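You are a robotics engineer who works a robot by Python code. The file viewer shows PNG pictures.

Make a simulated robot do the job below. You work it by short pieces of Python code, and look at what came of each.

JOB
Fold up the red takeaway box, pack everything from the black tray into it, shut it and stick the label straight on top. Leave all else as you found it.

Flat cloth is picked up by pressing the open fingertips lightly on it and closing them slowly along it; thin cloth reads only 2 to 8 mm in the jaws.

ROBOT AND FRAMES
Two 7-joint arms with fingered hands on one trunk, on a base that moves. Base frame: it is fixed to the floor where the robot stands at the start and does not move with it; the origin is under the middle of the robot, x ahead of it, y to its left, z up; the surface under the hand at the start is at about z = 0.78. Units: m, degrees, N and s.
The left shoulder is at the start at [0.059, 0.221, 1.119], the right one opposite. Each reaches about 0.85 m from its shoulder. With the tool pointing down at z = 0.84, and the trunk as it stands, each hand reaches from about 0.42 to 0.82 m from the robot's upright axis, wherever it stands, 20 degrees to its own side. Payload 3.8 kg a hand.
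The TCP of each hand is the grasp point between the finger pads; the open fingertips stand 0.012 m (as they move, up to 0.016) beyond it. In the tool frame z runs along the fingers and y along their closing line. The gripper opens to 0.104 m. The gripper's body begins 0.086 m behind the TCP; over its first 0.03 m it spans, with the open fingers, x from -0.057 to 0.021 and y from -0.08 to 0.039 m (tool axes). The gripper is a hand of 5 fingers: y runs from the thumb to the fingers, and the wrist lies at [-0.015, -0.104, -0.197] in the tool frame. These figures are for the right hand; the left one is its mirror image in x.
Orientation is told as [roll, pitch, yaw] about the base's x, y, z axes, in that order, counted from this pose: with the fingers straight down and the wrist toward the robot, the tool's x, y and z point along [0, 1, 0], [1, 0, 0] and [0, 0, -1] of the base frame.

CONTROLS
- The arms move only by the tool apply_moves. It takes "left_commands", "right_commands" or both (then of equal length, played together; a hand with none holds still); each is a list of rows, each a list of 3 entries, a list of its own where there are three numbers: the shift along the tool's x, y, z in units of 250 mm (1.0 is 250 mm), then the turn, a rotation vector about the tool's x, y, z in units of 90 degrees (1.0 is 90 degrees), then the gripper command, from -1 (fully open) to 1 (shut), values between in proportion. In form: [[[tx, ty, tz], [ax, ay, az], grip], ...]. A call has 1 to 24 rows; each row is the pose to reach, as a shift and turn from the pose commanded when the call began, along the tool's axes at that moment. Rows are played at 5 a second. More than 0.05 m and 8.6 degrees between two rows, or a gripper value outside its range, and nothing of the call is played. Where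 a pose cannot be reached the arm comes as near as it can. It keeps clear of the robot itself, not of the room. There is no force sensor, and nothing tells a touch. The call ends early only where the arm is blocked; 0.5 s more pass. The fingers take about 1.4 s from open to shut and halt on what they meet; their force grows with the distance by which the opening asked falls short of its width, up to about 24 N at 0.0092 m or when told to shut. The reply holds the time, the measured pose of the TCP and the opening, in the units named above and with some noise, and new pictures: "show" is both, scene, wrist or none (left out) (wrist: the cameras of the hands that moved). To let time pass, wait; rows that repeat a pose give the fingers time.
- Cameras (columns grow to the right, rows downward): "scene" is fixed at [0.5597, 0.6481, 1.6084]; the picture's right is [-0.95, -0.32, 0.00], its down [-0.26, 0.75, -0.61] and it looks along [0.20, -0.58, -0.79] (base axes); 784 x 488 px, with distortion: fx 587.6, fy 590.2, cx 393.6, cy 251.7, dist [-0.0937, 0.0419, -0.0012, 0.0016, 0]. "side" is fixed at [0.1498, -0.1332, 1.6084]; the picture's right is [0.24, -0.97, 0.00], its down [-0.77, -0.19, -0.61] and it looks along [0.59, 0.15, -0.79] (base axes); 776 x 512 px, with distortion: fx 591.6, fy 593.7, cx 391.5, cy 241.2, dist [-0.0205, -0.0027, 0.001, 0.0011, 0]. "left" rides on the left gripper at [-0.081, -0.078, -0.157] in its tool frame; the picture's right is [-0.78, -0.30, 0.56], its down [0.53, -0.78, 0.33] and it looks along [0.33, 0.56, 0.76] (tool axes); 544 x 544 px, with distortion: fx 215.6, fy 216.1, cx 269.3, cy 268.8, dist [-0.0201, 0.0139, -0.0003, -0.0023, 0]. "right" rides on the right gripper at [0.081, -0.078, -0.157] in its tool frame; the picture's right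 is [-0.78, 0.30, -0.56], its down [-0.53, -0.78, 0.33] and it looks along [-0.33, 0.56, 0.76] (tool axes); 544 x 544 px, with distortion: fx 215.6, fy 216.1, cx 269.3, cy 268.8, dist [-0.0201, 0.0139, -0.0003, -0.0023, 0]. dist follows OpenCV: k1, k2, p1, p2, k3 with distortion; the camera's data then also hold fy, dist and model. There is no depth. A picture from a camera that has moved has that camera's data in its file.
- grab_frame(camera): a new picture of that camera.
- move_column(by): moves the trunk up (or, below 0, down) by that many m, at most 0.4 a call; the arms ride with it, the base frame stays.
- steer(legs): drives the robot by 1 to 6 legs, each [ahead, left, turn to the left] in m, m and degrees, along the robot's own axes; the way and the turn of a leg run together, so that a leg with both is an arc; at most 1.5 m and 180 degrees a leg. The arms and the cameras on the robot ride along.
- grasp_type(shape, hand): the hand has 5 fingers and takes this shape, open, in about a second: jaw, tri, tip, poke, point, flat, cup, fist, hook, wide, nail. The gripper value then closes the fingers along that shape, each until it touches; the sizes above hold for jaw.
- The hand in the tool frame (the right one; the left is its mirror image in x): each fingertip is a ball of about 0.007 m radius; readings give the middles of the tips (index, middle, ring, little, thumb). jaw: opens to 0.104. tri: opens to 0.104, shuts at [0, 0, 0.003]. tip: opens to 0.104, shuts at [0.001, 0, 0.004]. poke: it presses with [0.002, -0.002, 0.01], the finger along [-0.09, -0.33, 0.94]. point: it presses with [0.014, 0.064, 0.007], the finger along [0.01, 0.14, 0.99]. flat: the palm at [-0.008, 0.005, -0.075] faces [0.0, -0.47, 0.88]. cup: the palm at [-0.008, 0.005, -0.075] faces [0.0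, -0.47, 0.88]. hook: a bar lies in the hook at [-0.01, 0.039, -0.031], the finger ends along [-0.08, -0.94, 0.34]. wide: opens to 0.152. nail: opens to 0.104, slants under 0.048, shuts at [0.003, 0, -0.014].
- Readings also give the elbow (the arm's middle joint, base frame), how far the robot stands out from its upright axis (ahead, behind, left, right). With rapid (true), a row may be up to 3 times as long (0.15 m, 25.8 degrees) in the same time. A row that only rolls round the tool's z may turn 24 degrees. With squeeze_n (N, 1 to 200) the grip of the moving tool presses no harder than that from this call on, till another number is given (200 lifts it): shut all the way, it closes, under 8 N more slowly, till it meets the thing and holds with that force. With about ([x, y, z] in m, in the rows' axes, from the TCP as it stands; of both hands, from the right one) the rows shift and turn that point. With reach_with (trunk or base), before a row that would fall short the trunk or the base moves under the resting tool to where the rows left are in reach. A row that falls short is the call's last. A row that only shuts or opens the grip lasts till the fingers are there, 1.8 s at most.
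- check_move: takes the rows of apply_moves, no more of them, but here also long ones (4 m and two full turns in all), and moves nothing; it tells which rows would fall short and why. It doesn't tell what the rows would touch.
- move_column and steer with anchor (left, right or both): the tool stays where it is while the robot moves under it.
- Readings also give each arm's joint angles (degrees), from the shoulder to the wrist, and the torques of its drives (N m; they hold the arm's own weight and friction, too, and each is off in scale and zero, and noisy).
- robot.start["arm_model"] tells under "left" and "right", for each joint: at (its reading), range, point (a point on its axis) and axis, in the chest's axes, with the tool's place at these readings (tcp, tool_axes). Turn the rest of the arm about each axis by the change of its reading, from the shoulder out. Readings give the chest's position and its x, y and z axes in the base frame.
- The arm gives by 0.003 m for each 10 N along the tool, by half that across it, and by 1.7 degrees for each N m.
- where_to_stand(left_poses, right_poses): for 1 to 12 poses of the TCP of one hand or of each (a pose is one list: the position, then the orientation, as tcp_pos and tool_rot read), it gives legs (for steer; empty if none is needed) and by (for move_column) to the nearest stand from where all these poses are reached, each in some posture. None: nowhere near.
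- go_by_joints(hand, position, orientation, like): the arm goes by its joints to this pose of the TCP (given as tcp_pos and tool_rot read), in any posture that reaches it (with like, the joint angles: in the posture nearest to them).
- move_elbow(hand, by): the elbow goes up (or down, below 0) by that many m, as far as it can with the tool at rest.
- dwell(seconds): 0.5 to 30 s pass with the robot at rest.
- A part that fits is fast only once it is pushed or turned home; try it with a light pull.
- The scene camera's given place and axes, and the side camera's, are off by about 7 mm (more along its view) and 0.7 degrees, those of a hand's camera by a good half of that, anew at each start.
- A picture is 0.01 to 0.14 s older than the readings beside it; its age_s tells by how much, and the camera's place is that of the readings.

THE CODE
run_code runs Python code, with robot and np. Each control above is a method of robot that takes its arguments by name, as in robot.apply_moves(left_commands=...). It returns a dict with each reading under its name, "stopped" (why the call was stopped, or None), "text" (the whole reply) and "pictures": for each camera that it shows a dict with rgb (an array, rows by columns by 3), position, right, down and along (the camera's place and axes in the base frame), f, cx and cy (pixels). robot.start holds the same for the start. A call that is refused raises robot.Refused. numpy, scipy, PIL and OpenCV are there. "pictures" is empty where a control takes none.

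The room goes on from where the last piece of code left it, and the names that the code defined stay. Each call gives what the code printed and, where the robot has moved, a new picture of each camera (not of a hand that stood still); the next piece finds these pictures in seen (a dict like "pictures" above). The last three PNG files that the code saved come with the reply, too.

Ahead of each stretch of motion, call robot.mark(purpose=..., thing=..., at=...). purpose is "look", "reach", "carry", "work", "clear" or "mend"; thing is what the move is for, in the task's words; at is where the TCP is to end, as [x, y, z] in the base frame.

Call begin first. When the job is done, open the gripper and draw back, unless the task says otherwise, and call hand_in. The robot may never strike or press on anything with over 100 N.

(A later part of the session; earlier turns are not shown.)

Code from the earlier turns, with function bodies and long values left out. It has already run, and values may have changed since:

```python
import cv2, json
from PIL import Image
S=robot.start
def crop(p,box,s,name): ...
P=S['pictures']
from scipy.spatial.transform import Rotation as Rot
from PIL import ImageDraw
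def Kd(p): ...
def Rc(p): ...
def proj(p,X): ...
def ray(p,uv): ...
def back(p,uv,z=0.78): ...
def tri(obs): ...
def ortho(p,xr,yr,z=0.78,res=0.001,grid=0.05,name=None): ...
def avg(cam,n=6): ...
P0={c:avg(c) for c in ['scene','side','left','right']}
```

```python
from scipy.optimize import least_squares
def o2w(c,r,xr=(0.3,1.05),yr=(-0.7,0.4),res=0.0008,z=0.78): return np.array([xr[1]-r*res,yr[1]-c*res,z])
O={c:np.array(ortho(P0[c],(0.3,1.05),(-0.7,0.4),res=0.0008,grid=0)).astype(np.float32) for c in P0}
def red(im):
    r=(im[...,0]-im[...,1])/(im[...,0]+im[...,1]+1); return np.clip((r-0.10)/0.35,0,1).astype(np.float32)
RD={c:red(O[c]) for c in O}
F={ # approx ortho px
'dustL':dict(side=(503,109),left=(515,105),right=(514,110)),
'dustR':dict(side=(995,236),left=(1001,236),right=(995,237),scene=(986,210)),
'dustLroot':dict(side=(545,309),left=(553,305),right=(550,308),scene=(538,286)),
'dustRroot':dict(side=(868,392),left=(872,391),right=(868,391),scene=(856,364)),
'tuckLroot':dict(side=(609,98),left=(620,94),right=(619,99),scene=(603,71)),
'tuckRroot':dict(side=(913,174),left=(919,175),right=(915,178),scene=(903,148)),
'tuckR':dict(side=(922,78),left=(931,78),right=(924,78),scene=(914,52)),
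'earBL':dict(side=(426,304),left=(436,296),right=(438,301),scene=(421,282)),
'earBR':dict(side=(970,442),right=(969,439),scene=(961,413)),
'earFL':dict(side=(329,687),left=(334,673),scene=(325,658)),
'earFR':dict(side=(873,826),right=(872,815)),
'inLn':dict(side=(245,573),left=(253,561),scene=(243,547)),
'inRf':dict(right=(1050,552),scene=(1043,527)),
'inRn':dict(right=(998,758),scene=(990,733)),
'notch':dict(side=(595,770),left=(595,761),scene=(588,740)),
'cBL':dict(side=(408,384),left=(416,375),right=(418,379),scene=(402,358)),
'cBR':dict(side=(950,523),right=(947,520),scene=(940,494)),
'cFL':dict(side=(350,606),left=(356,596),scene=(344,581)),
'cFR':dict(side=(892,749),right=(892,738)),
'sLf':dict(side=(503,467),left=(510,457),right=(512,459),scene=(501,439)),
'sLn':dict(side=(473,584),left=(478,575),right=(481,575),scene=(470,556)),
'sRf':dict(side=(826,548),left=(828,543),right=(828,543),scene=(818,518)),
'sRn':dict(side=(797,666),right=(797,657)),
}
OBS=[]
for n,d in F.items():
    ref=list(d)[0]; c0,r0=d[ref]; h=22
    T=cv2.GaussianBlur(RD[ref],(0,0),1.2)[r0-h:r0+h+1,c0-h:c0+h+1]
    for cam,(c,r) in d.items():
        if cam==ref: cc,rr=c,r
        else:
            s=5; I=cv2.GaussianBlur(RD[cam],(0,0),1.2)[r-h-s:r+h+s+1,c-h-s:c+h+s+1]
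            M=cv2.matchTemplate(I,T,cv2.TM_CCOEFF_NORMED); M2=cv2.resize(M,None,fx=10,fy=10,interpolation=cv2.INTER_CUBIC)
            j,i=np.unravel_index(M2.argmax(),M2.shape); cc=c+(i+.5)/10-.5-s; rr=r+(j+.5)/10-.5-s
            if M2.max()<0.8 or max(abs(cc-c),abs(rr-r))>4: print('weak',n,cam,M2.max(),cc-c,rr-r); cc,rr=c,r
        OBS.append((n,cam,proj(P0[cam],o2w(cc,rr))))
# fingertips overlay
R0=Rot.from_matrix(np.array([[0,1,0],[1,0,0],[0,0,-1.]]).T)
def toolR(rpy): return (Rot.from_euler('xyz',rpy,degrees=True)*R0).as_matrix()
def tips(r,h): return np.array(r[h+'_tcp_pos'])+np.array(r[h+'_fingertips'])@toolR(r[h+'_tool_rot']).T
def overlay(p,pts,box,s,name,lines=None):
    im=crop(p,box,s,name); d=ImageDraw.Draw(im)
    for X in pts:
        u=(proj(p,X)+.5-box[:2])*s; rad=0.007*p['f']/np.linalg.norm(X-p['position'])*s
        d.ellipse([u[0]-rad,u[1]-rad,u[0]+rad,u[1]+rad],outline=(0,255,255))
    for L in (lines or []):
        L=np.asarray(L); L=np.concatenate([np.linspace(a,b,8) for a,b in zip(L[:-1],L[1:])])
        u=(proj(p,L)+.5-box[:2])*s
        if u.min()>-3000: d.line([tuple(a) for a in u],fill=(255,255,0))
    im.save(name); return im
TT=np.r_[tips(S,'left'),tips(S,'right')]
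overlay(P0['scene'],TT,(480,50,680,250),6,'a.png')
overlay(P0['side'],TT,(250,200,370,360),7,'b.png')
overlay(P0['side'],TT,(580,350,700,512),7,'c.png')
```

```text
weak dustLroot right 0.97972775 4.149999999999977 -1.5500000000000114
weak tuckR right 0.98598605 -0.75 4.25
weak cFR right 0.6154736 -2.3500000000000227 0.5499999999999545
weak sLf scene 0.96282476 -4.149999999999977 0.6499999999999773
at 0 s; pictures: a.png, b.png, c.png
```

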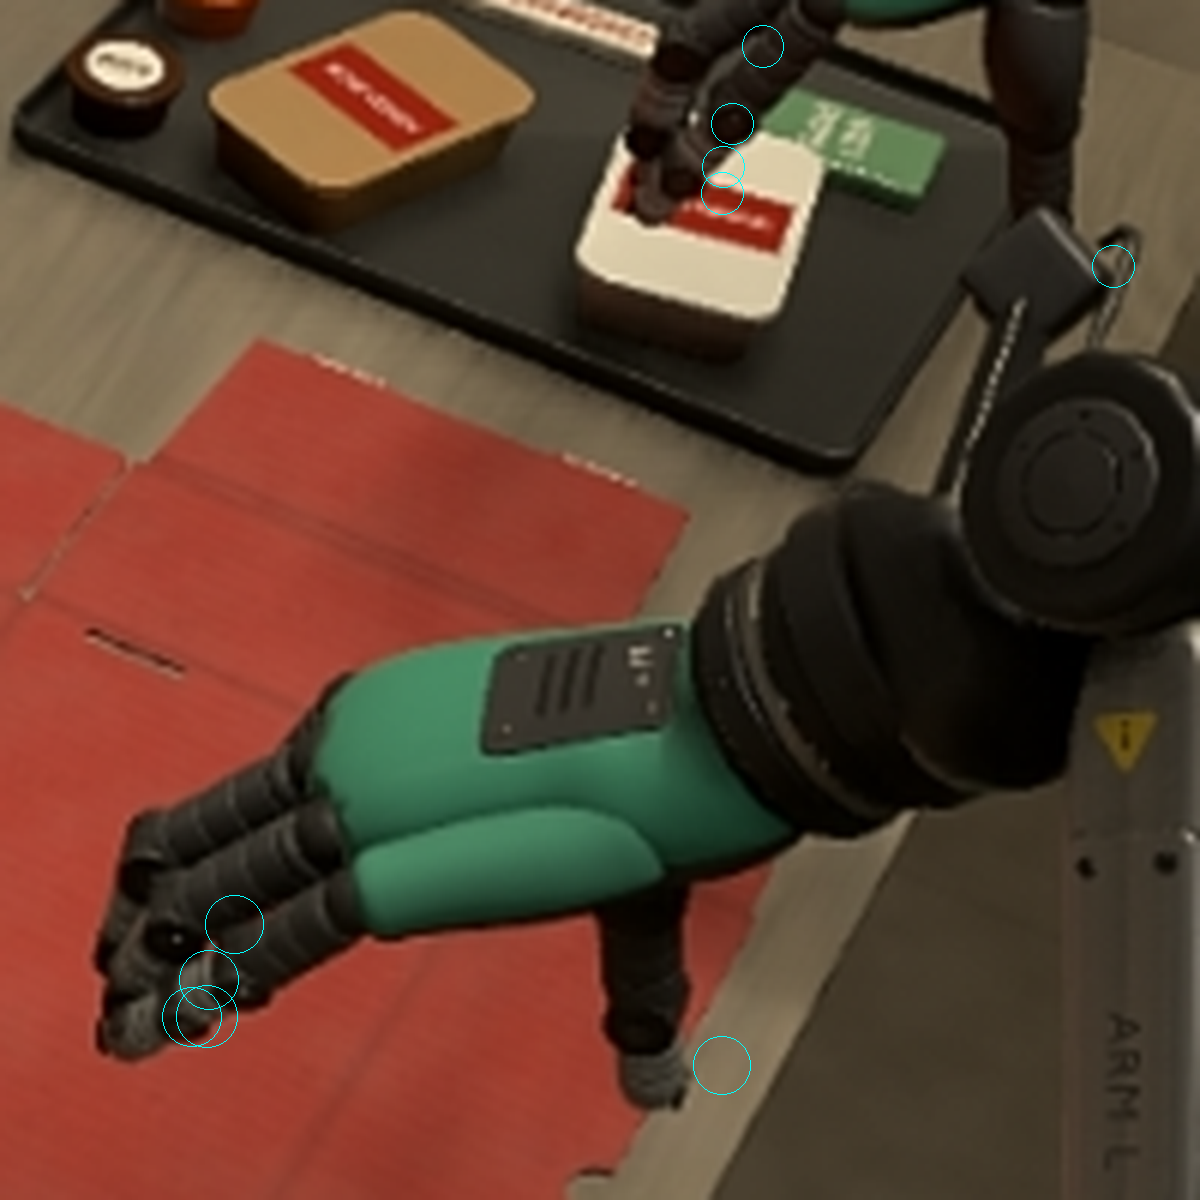

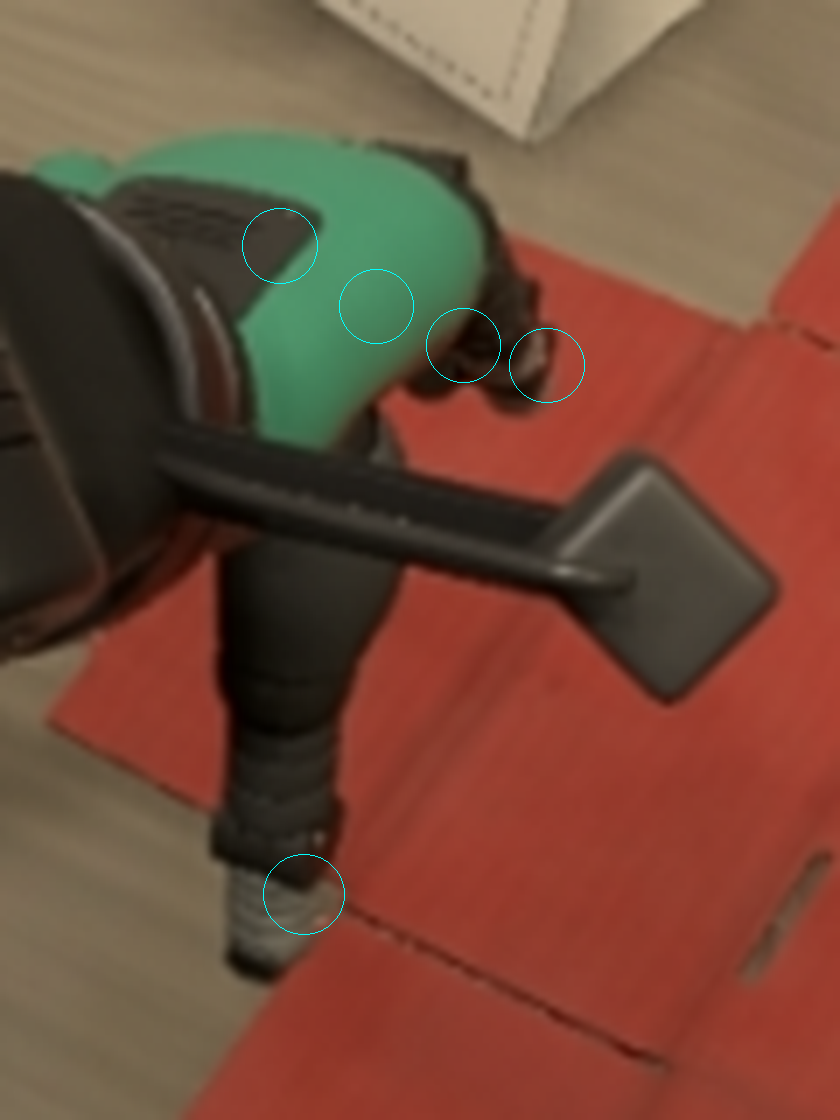

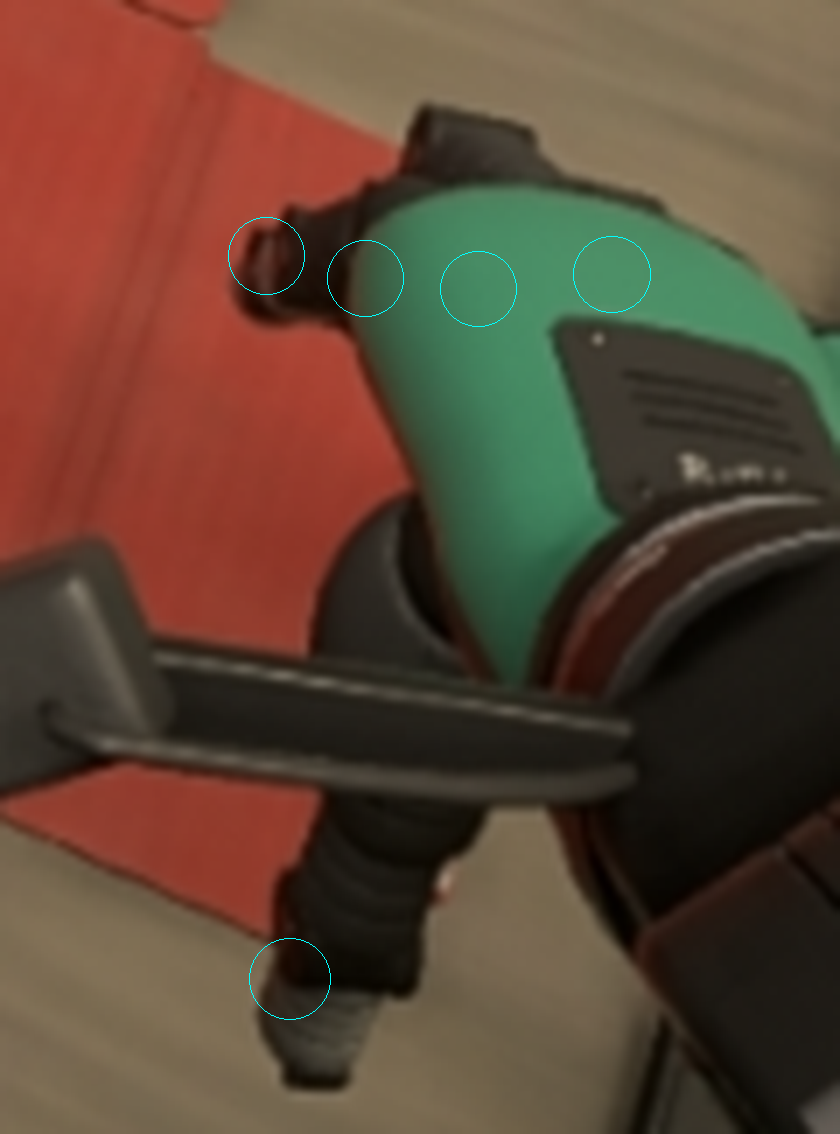

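```python
overlay(P0['left'],tips(S,'left'),(180,210,340,410),6,'a.png')
overlay(P0['right'],tips(S,'right'),(200,210,360,410),6,'b.png')
```

```text
at 0 s; pictures: a.png, b.png
```

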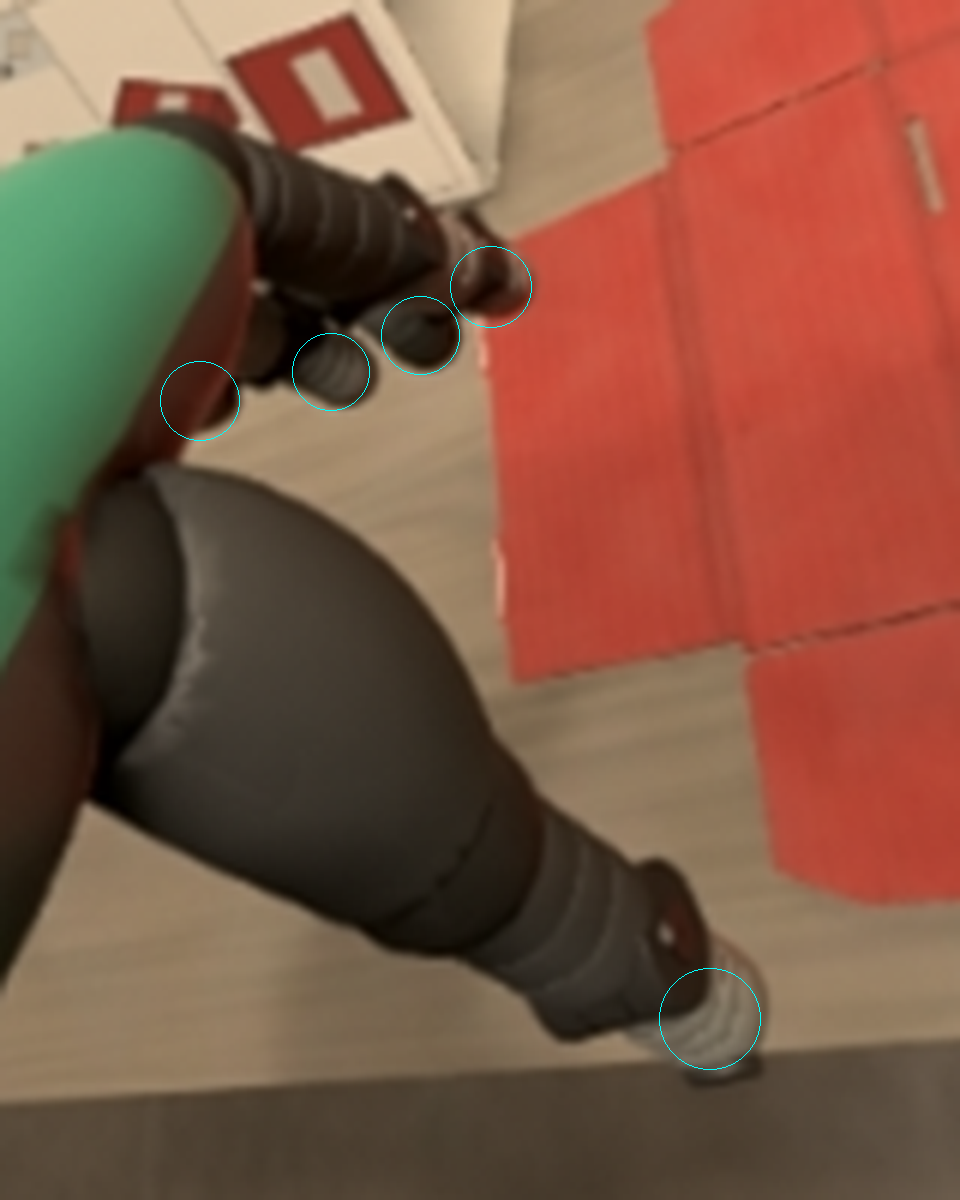

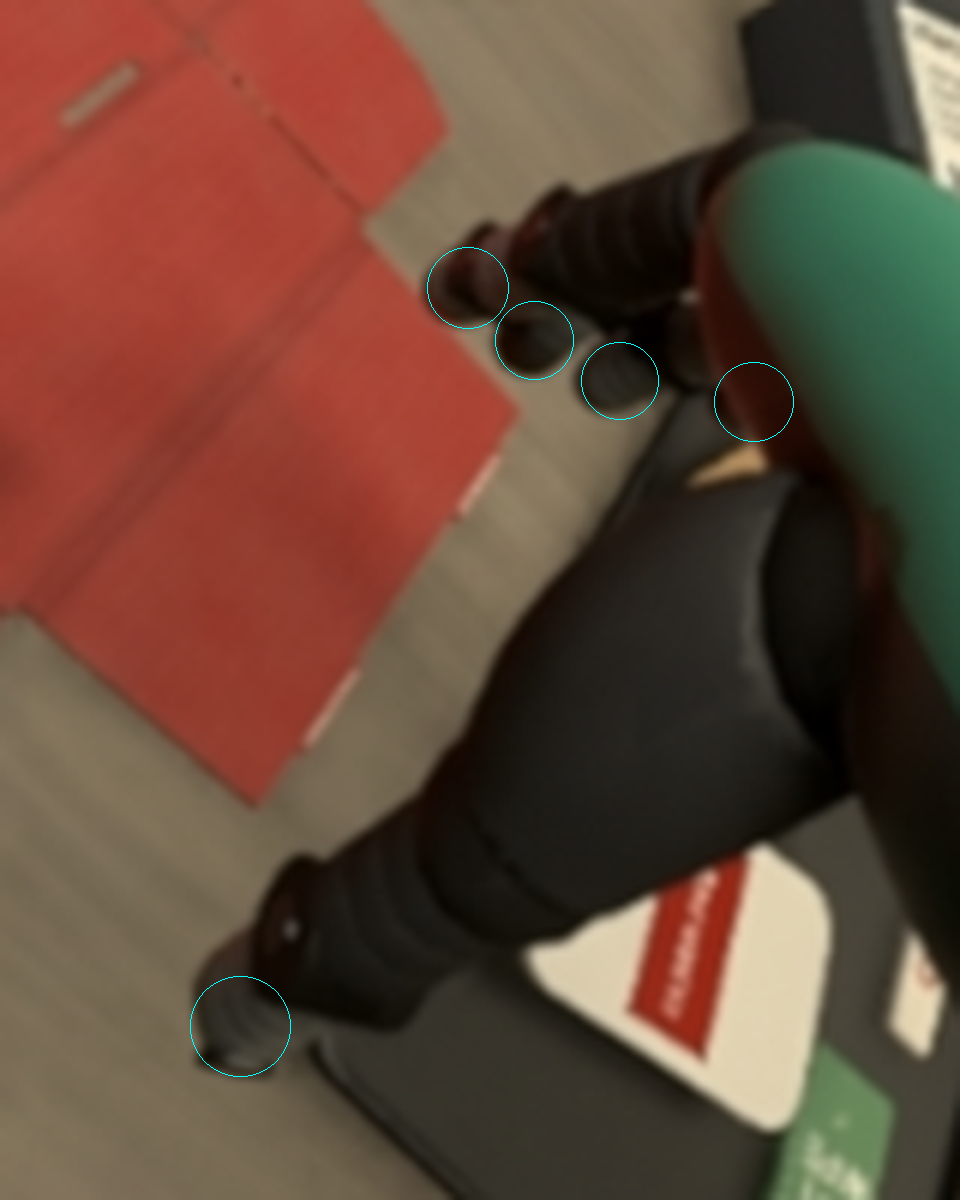

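```python
rd=[robot.grab_frame(camera='scene') for i in range(10)]
TL=np.mean([tips(r,'left') for r in rd],0); TR=np.mean([tips(r,'right') for r in rd],0)
def dp(x0,y0,s,u,v): return np.array([x0+u/s-.5,y0+v/s-.5])
ANC=[('scene',TL[4],dp(480,50,6,652,1082)),('scene',TR[0],dp(480,50,6,655,201)),
('side',TL[4],dp(250,200,7,268,935)),('side',TL[0],dp(250,200,7,515,380)),
('side',TR[4],dp(580,350,7,312,1038)),('side',TR[0],dp(580,350,7,275,288)),
('left',TL[4],dp(180,210,6,715,1020)),('left',TL[0],dp(180,210,6,492,281)),('left',TL[1],dp(180,210,6,423,334)),('left',TL[2],dp(180,210,6,337,371)),
('right',TR[4],dp(200,210,6,243,1020)),('right',TR[0],dp(200,210,6,462,290)),('right',TR[1],dp(200,210,6,531,340)),('right',TR[2],dp(200,210,6,615,382))]
def corr(p,d):
    q=dict(p); R=Rc(p); q['position']=np.array(p['position'])+R.T@d[:3]
    R2=Rot.from_rotvec(d[3:]).as_matrix().T@R; q['right'],q['down'],q['along']=R2; return q
cams=['scene','side','left','right']; names=list(F)
def res(x,flat=True):
    C={c:corr(P0[c],x[6*i:6*i+6]) for i,c in enumerate(cams)}; z=x[24]; X=x[25:].reshape(-1,3); r=[]
    for i,c in enumerate(cams):
        s=(0.006,0.6) if i<2 else (0.0035,0.35); r+=list(x[6*i:6*i+3]/s[0])+list(x[6*i+3:6*i+6]/np.radians(s[1]))
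    for n,c,uv in OBS: r+=list((proj(C[c],X[names.index(n)])-uv)/0.5)
    for c,Xa,uv in ANC: r+=list((proj(C[c],Xa)-uv)/0.9)
    r+=list((X[:,2]-z)/(0.0007 if flat else 0.01)); r.append((z-0.783)/0.01)
    return np.array(r)
X0=np.array([o2w(*list(F[n].values())[0]) for n in names])
x0=np.r_[np.zeros(24),0.78,X0.ravel()]
for flat in (False,True):
    so=least_squares(res,x0,loss='soft_l1',args=(flat,),x_scale=0.01); x=so.x
    print(flat,so.cost,x[24]); 
    if not flat: print({n:round(z,4) for n,z in zip(names,x[25:].reshape(-1,3)[:,2])})
CAL={c:x[6*i:6*i+6] for i,c in enumerate(cams)}
for c in cams: print(c,np.round(CAL[c][:3]*1000,1),np.round(np.degrees(CAL[c][3:]),2))
XF=dict(zip(names,x[25:].reshape(-1,3)))
for n in names: print(n,np.round(XF[n],4))
def cc(cam,p): return corr(p,CAL[cam])
C0={c:cc(c,P0[c]) for c in cams}
for c,Xa,uv in ANC: print(c,np.round(proj(C0[c],Xa)-uv,1))
```

```text
Traceback (most recent call last):
  File "code6", line 3, in <module>
    TL=np.mean([tips(r,'left') for r in rd],0); TR=np.mean([tips(r,'right') for r in rd],0)
                ~~~~^^^^^^^^^^
  File "code4", line 48, in tips
    def tips(r,h): return np.array(r[h+'_tcp_pos'])+np.array(r[h+'_fingertips'])@toolR(r[h+'_tool_rot']).T
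                                   ~^^^^^^^^^^^^^^
KeyError: 'left_tcp_pos'
at 0 s; pictures: none, as the robot has not moved
```

```python
print(rd[0].keys(), rd[0]['text'])
TL=tips(S,'left'); TR=tips(S,'right')
def dp(x0,y0,s,u,v): return np.array([x0+u/s-.5,y0+v/s-.5])
ANC=[('scene',TL[4],dp(480,50,6,652,1082)),('scene',TR[0],dp(480,50,6,655,201)),
('side',TL[4],dp(250,200,7,268,935)),('side',TL[0],dp(250,200,7,515,380)),
('side',TR[4],dp(580,350,7,312,1038)),('side',TR[0],dp(580,350,7,275,288)),
('left',TL[4],dp(180,210,6,715,1020)),('left',TL[0],dp(180,210,6,492,281)),('left',TL[1],dp(180,210,6,423,334)),('left',TL[2],dp(180,210,6,337,371)),
('right',TR[4],dp(200,210,6,243,1020)),('right',TR[0],dp(200,210,6,462,290)),('right',TR[1],dp(200,210,6,531,340)),('right',TR[2],dp(200,210,6,615,382))]
def corr(p,d):
    q=dict(p); R=Rc(p); q['position']=np.array(p['position'])+R.T@d[:3]
    R2=Rot.from_rotvec(d[3:]).as_matrix().T@R; q['right'],q['down'],q['along']=R2; return q
cams=['scene','side','left','right']; names=list(F)
def res(x,flat=True):
    C={c:corr(P0[c],x[6*i:6*i+6]) for i,c in enumerate(cams)}; z=x[24]; X=x[25:].reshape(-1,3); r=[]
    for i,c in enumerate(cams):
        s=(0.006,0.6) if i<2 else (0.0035,0.35); r+=list(x[6*i:6*i+3]/s[0])+list(x[6*i+3:6*i+6]/np.radians(s[1]))
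    for n,c,uv in OBS: r+=list((proj(C[c],X[names.index(n)])-uv)/0.5)
    for c,Xa,uv in ANC: r+=list((proj(C[c],Xa)-uv)/0.9)
    r+=list((X[:,2]-z)/(0.0007 if flat else 0.01)); r.append((z-0.783)/0.01)
    return np.array(r)
X0=np.array([o2w(*list(F[n].values())[0]) for n in names])
x0=np.r_[np.zeros(24),0.78,X0.ravel()]
for flat in (False,True):
    so=least_squares(res,x0,loss='soft_l1',args=(flat,),x_scale=0.01); x=so.x
    print(flat,so.cost,x[24]); 
    if not flat: print({n:round(float(z),4) for n,z in zip(names,x[25:].reshape(-1,3)[:,2])})
CAL={c:x[6*i:6*i+6] for i,c in enumerate(cams)}
for c in cams: print(c,np.round(CAL[c][:3]*1000,1),np.round(np.degrees(CAL[c][3:]),2))
XF=dict(zip(names,x[25:].reshape(-1,3)))
for n in names: print(n,np.round(XF[n],4))
def cc(cam,p): return corr(p,CAL[cam])
C0={c:cc(c,P0[c]) for c in cams}
for c,Xa,uv in ANC: print(c,np.round(proj(C0[c],Xa)-uv,1))
```

```text
dict_keys(['stopped', 'text', 'taken', 'pictures']) taken
False 18.58657002132464 0.7807663160464771
{'dustL': 0.7808, 'dustR': 0.7818, 'dustLroot': 0.7819, 'dustRroot': 0.7798, 'tuckLroot': 0.7804, 'tuckRroot': 0.7811, 'tuckR': 0.7823, 'earBL': 0.7807, 'earBR': 0.7817, 'earFL': 0.781, 'earFR': 0.7779, 'inLn': 0.7805, 'inRf': 0.7819, 'inRn': 0.7816, 'notch': 0.7802, 'cBL': 0.7805, 'cBR': 0.7814, 'cFL': 0.7815, 'cFR': 0.7771, 'sLf': 0.781, 'sLn': 0.78, 'sRf': 0.78, 'sRn': 0.78}
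True 20.944036719743835 0.7805319653011087
scene [ 5.  -8.5 -0.7] [-0.29  0.65  0.33]
side [-0.  -3.6 15.4] [-0.02  0.33  0.21]
left [-0.3 -1.3 -0.3] [-0.37 -0.07 -0.3 ]
right [ 0.4 -0.7 -4.3] [-0.07  0.    0.06]
dustL [ 0.9651 -0.0081  0.7805]
dustR [ 0.8627 -0.3964  0.7807]
dustLroot [ 0.8069 -0.0392  0.7809]
dustRroot [ 0.7403 -0.2954  0.7802]
tuckLroot [ 0.9738 -0.0922  0.7803]
tuckRroot [ 0.9122 -0.3319  0.7805]
tuckR [ 0.9881 -0.3394  0.7808]
earBL [0.8113 0.0537 0.7805]
earBR [ 0.7002 -0.3753  0.7806]
earFL [0.5092 0.132  0.7807]
earFR [ 0.3974 -0.2969  0.7805]
inLn [0.5998 0.1976 0.7805]
inRf [ 0.6084 -0.4407  0.7806]
inRn [ 0.4423 -0.3984  0.7806]
notch [ 0.4428 -0.0771  0.7804]
cBL [0.7486 0.0682 0.7804]
cBR [ 0.6362 -0.3591  0.7806]
cFL [0.5725 0.115  0.7807]
cFR [ 0.4583 -0.3124  0.7805]
sLf [ 0.6824 -0.0067  0.7806]
sLn [0.591  0.0178 0.7803]
sRf [ 0.6177 -0.2609  0.7803]
sRn [ 0.5238 -0.2375  0.7805]
scene [ 0.6 -0.6]
scene [ 0.6 -0.4]
side [-0.2 -0.5]
side [-0.1  1. ]
side [-0.3 -0.4]
side [0.6 0.4]
left [-0.8 -0.2]
left [0.5 0.8]
left [ 0.2 -0. ]
left [-0.4 -0.2]
right [ 0.  -1.2]
right [0.4 0.2]
right [-0.2  0.5]
right [-0.1  0.2]
at 0 s; pictures: none, as the robot has not moved
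```

```python
BO=np.array([0.6037,-0.1221,0.0]); BY=-14.5
def Rz(a): return Rot.from_euler('z',a,degrees=True).as_matrix()
def b2w(X): return np.asarray(X,float)@Rz(BY).T+BO
def w2b(X): return (np.asarray(X,float)-BO)@Rz(BY)
def orthob(p,xr,yr,z=0.781,res=0.001,grid=0.02,name=None,lines=None,gain=1):
    xs=np.arange(xr[1],xr[0],-res); ys=np.arange(yr[1],yr[0],-res)
    X,Y=np.meshgrid(xs,ys,indexing='ij'); uv=proj(p,b2w(np.stack([X,Y,np.full_like(X,z)],-1))).astype(np.float32)
    im=cv2.remap(p['rgb'],uv[...,0],uv[...,1],cv2.INTER_CUBIC)
    if gain!=1: im=np.clip(im*float(gain),0,255).astype(np.uint8)
    im=Image.fromarray(im); d=ImageDraw.Draw(im,'RGBA')
    if grid:
        for x in np.arange(np.ceil(xr[0]/grid)*grid,xr[1],grid):
            r=(xr[1]-x)/res; d.line([(0,r),(im.width,r)],fill=(0,255,255,35)); d.text((2,r-5),f'{x*1000:.0f}',fill=(255,255,0))
        for y in np.arange(np.ceil(yr[0]/grid)*grid,yr[1],grid):
            c=(yr[1]-y)/res; d.line([(c,0),(c,im.height)],fill=(0,255,255,35)); d.text((c-8,2),f'{y*1000:.0f}',fill=(255,255,0))
    for L in (lines or []):
        d.line([((yr[1]-a[1])/res,(xr[1]-a[0])/res) for a in L],fill=(255,255,0,200))
    if name: im.save(name)
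    return im
for n in names: print(n,np.round(w2b(XF[n])*1000,1))
orthob(C0['side'],(-0.24,0.52),(-0.36,0.36),res=0.0005,name='a.png')
orthob(C0['left'],(-0.24,0.52),(-0.36,0.36),res=0.0005,name='b.png')
orthob(C0['scene'],(-0.3,0.55),(-0.75,0.45),res=0.0008,grid=0.05,name='c.png')
```

```text
dustL [321.4 200.9 780.5]
dustR [ 319.5 -200.7  780.7]
dustLroot [175.9 131.2 780.9]
dustRroot [ 175.6 -133.6  780.2]
tuckLroot [350.9 121.7 780.3]
tuckRroot [ 351.2 -125.9  780.5]
tuckR [ 426.6 -114.1  780.8]
earBL [157.  222.2 780.5]
earBR [ 156.8 -221.   780.6]
earFL [-155.1  222.4  780.7]
earFR [-156.  -220.8  780.5]
inLn [-83.8 308.5 780.5]
inRf [  84.3 -307.3  780.6]
inRn [ -87.1 -307.9  780.6]
notch [-167.     3.3  780.4]
cBL [ 92.6 220.5 780.4]
cBR [  90.8 -221.3  780.6]
cFL [-89.6 221.8 780.7]
cFR [ -93.1 -220.7  780.5]
sLf [ 47.3 131.5 780.6]
sLn [-47.4 132.3 780.3]
sRf [  48.3 -130.8  780.3]
sRn [ -48.5 -131.7  780.5]
at 0 s; pictures: a.png, b.png, c.png
```

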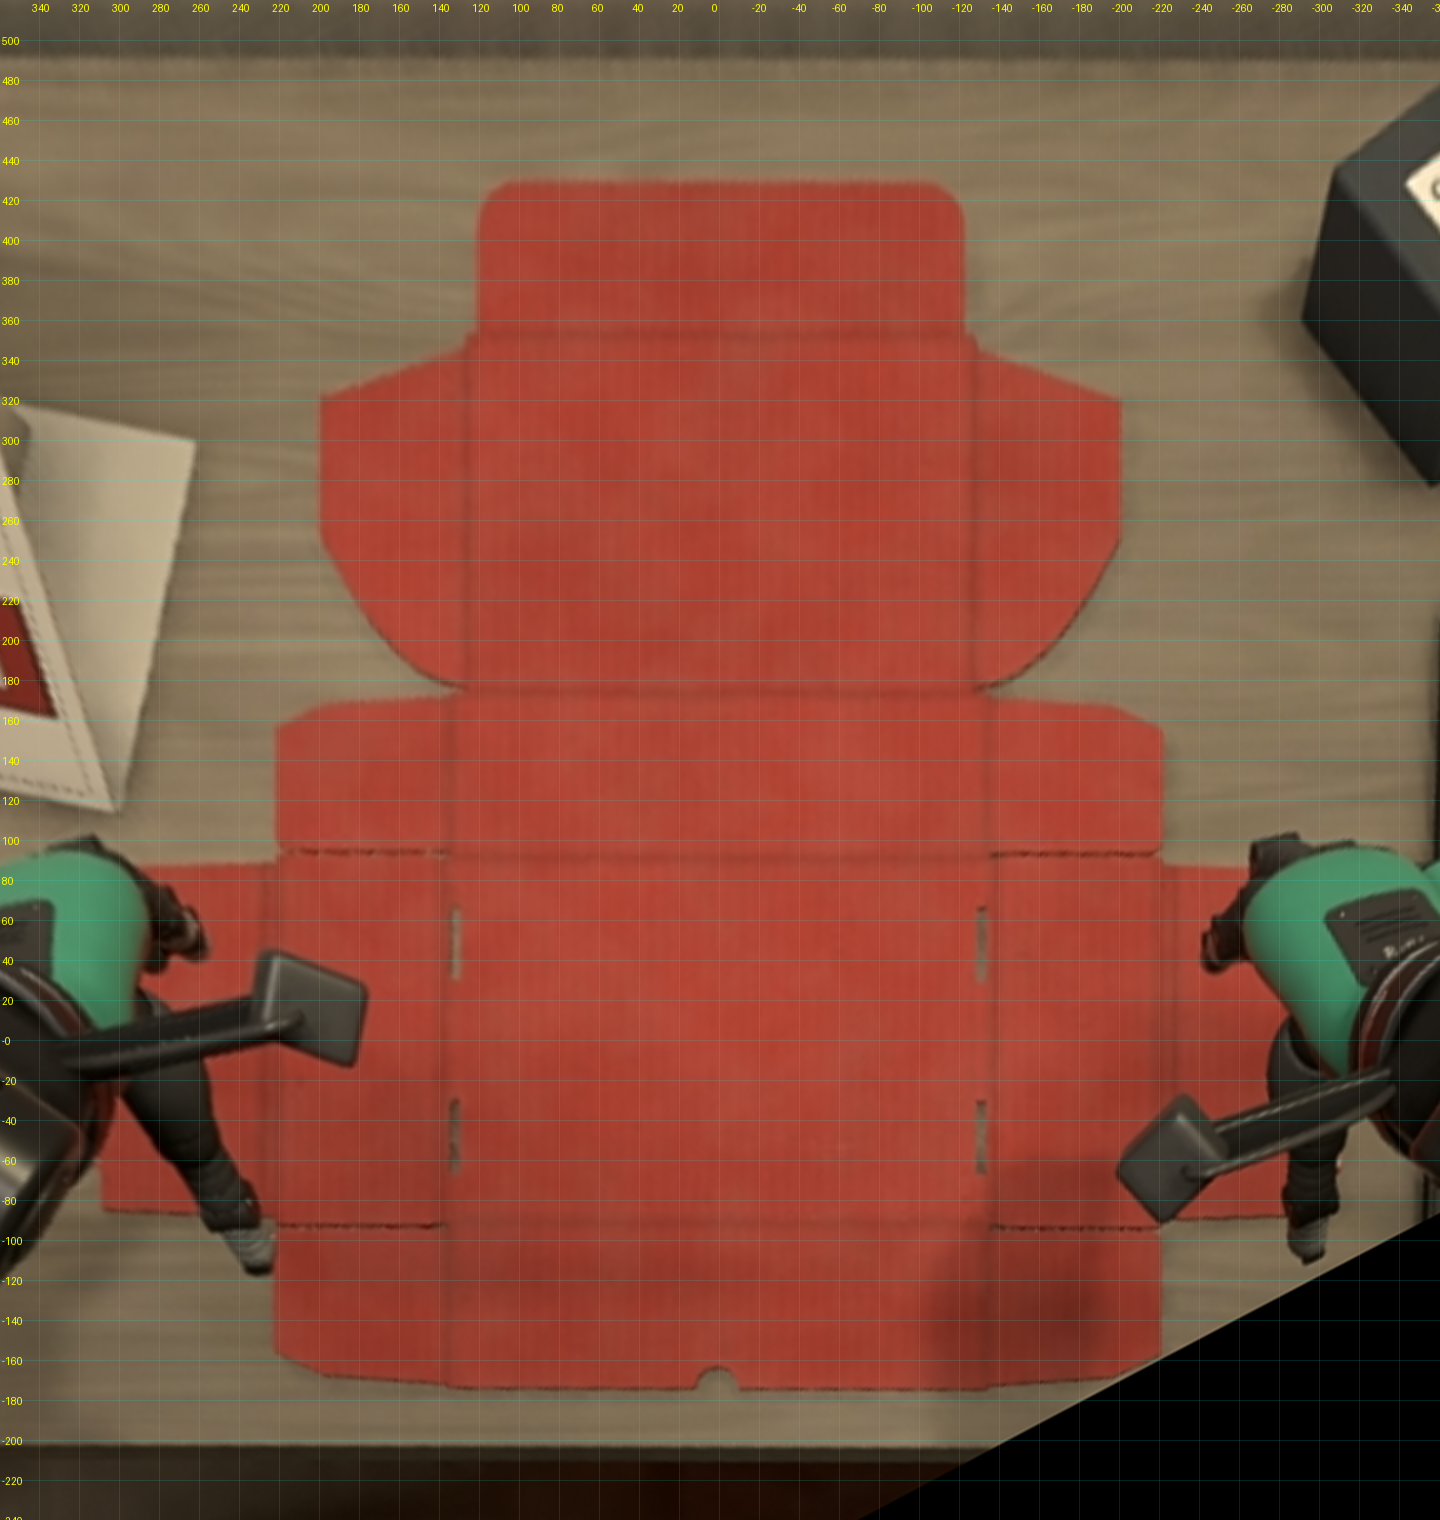

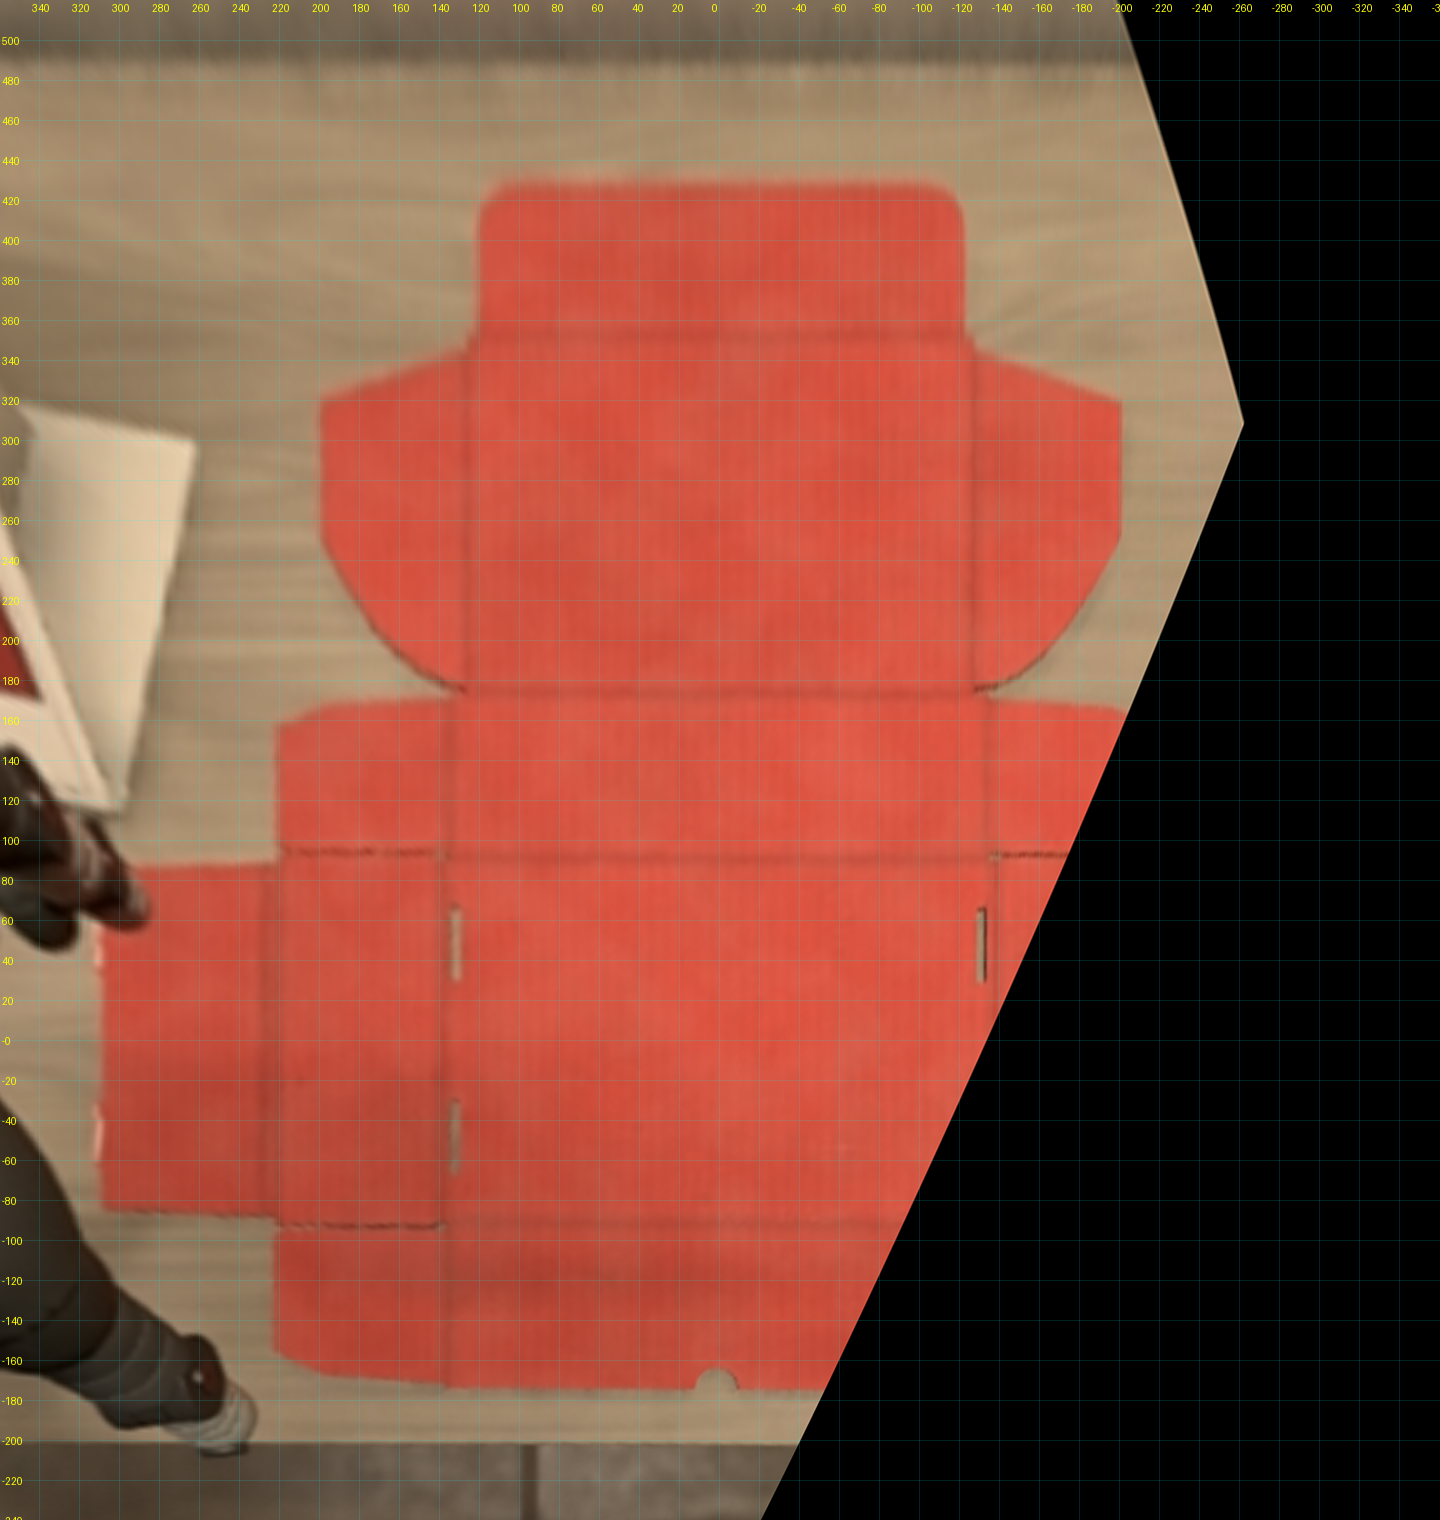

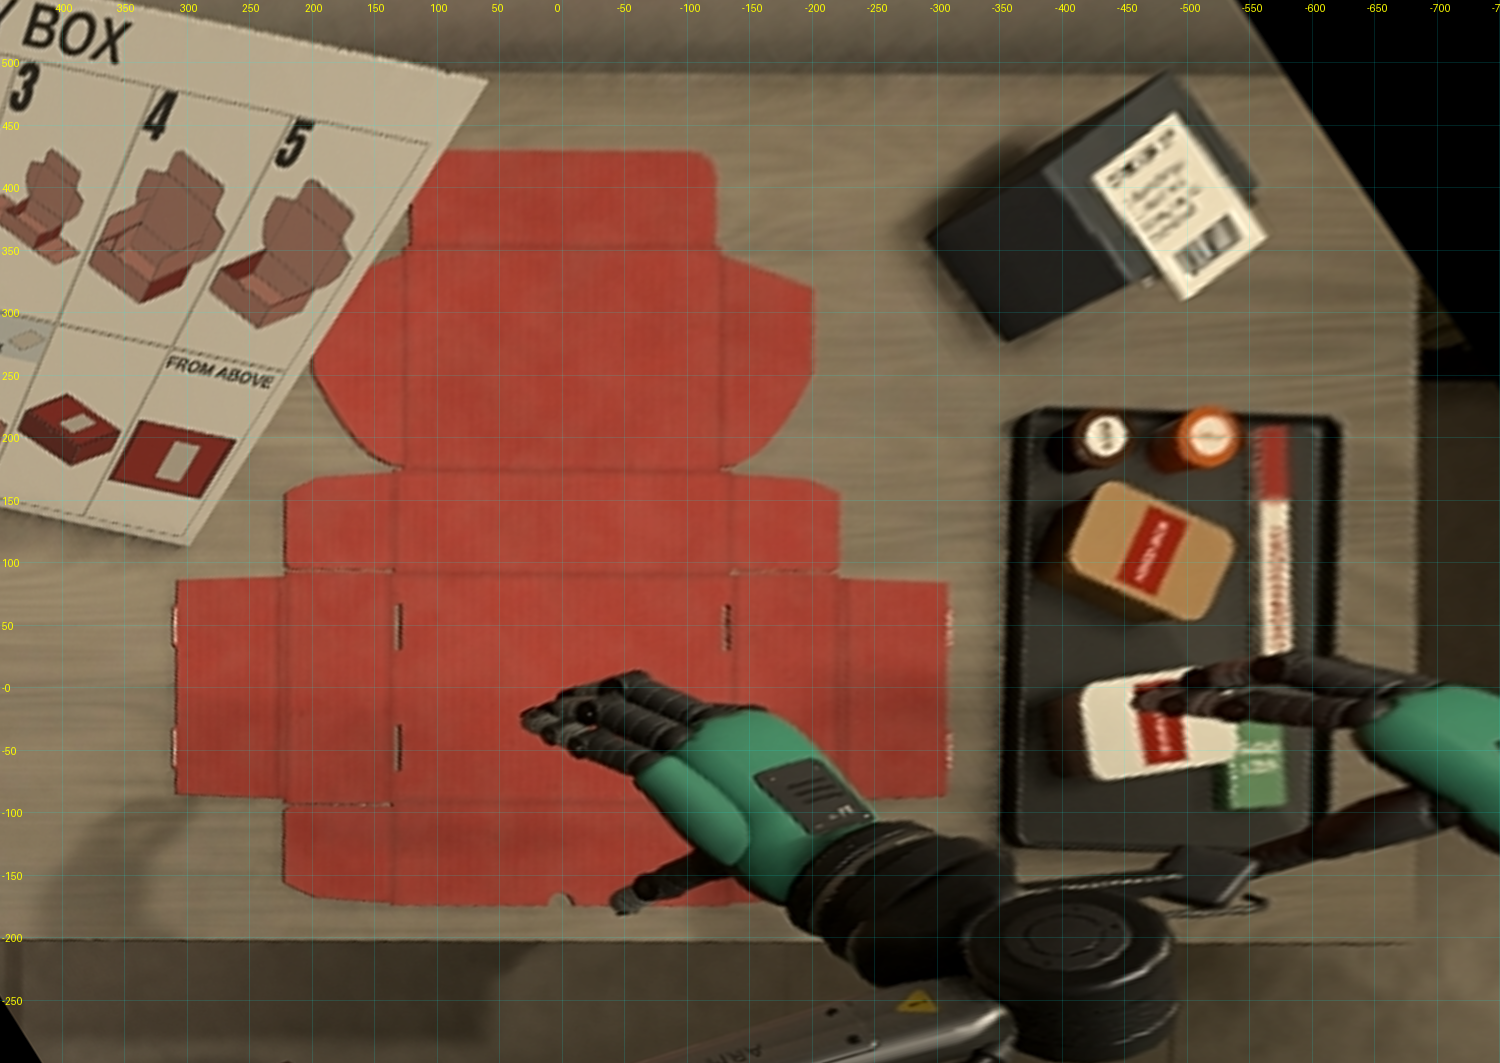

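```python
L=[[[0,0,0.],[0,0,1.2]]]+[[[0,0,z],[0.3,0,z]] for z in (0.3,0.78)]+[[[0.1,-.1,0.78],[0.1,.1,0.78]],[[0.2,-.1,0.78],[0.2,.1,0.78]]]
pp=dict(C0['scene']); pp['rgb']=np.clip(255*(pp['rgb']/255.)**0.6,0,255).astype(np.uint8)
overlay(pp,[],(520,150,784,488),3.5,'a.png',lines=L)
def pose_w(pb,Rb): return list(b2w(pb))+list((Rot.from_matrix(Rz(BY)@Rb)*R0.inv()).as_euler('xyz',degrees=True))
for nm,pb,e in [('dust',[.285,-.2,.79],[0,0,90]),('front',[-.17,-.03,.79],[0,0,0]),('side',[0,-.3,.79],[0,0,90]),('label',[.33,-.42,.88],[0,-60,-30])]:
    r=robot.where_to_stand(right_poses=[pose_w(pb,toolR(e))]); print(nm,r['text'])
r=robot.where_to_stand(right_poses=[pose_w([.285,-.2,.79],toolR([0,0,90])),pose_w([-.17,-.03,.79],toolR([0,0,0])),pose_w([0,-.3,.79],toolR([0,0,90]))],left_poses=[pose_w([0,.3,.79],toolR([0,0,-90]))]); print(r['text'])
```

```text
dust legs: [[0.3, 0.0, 0.0]]
by: -0.1
front legs: []
by: 0.0
side legs: []
by: -0.2
label legs: [[0.075, 0.0, 0.0]]
by: -0.2
legs: None
by: None
at 0 s; pictures: scene, side, a.png
```

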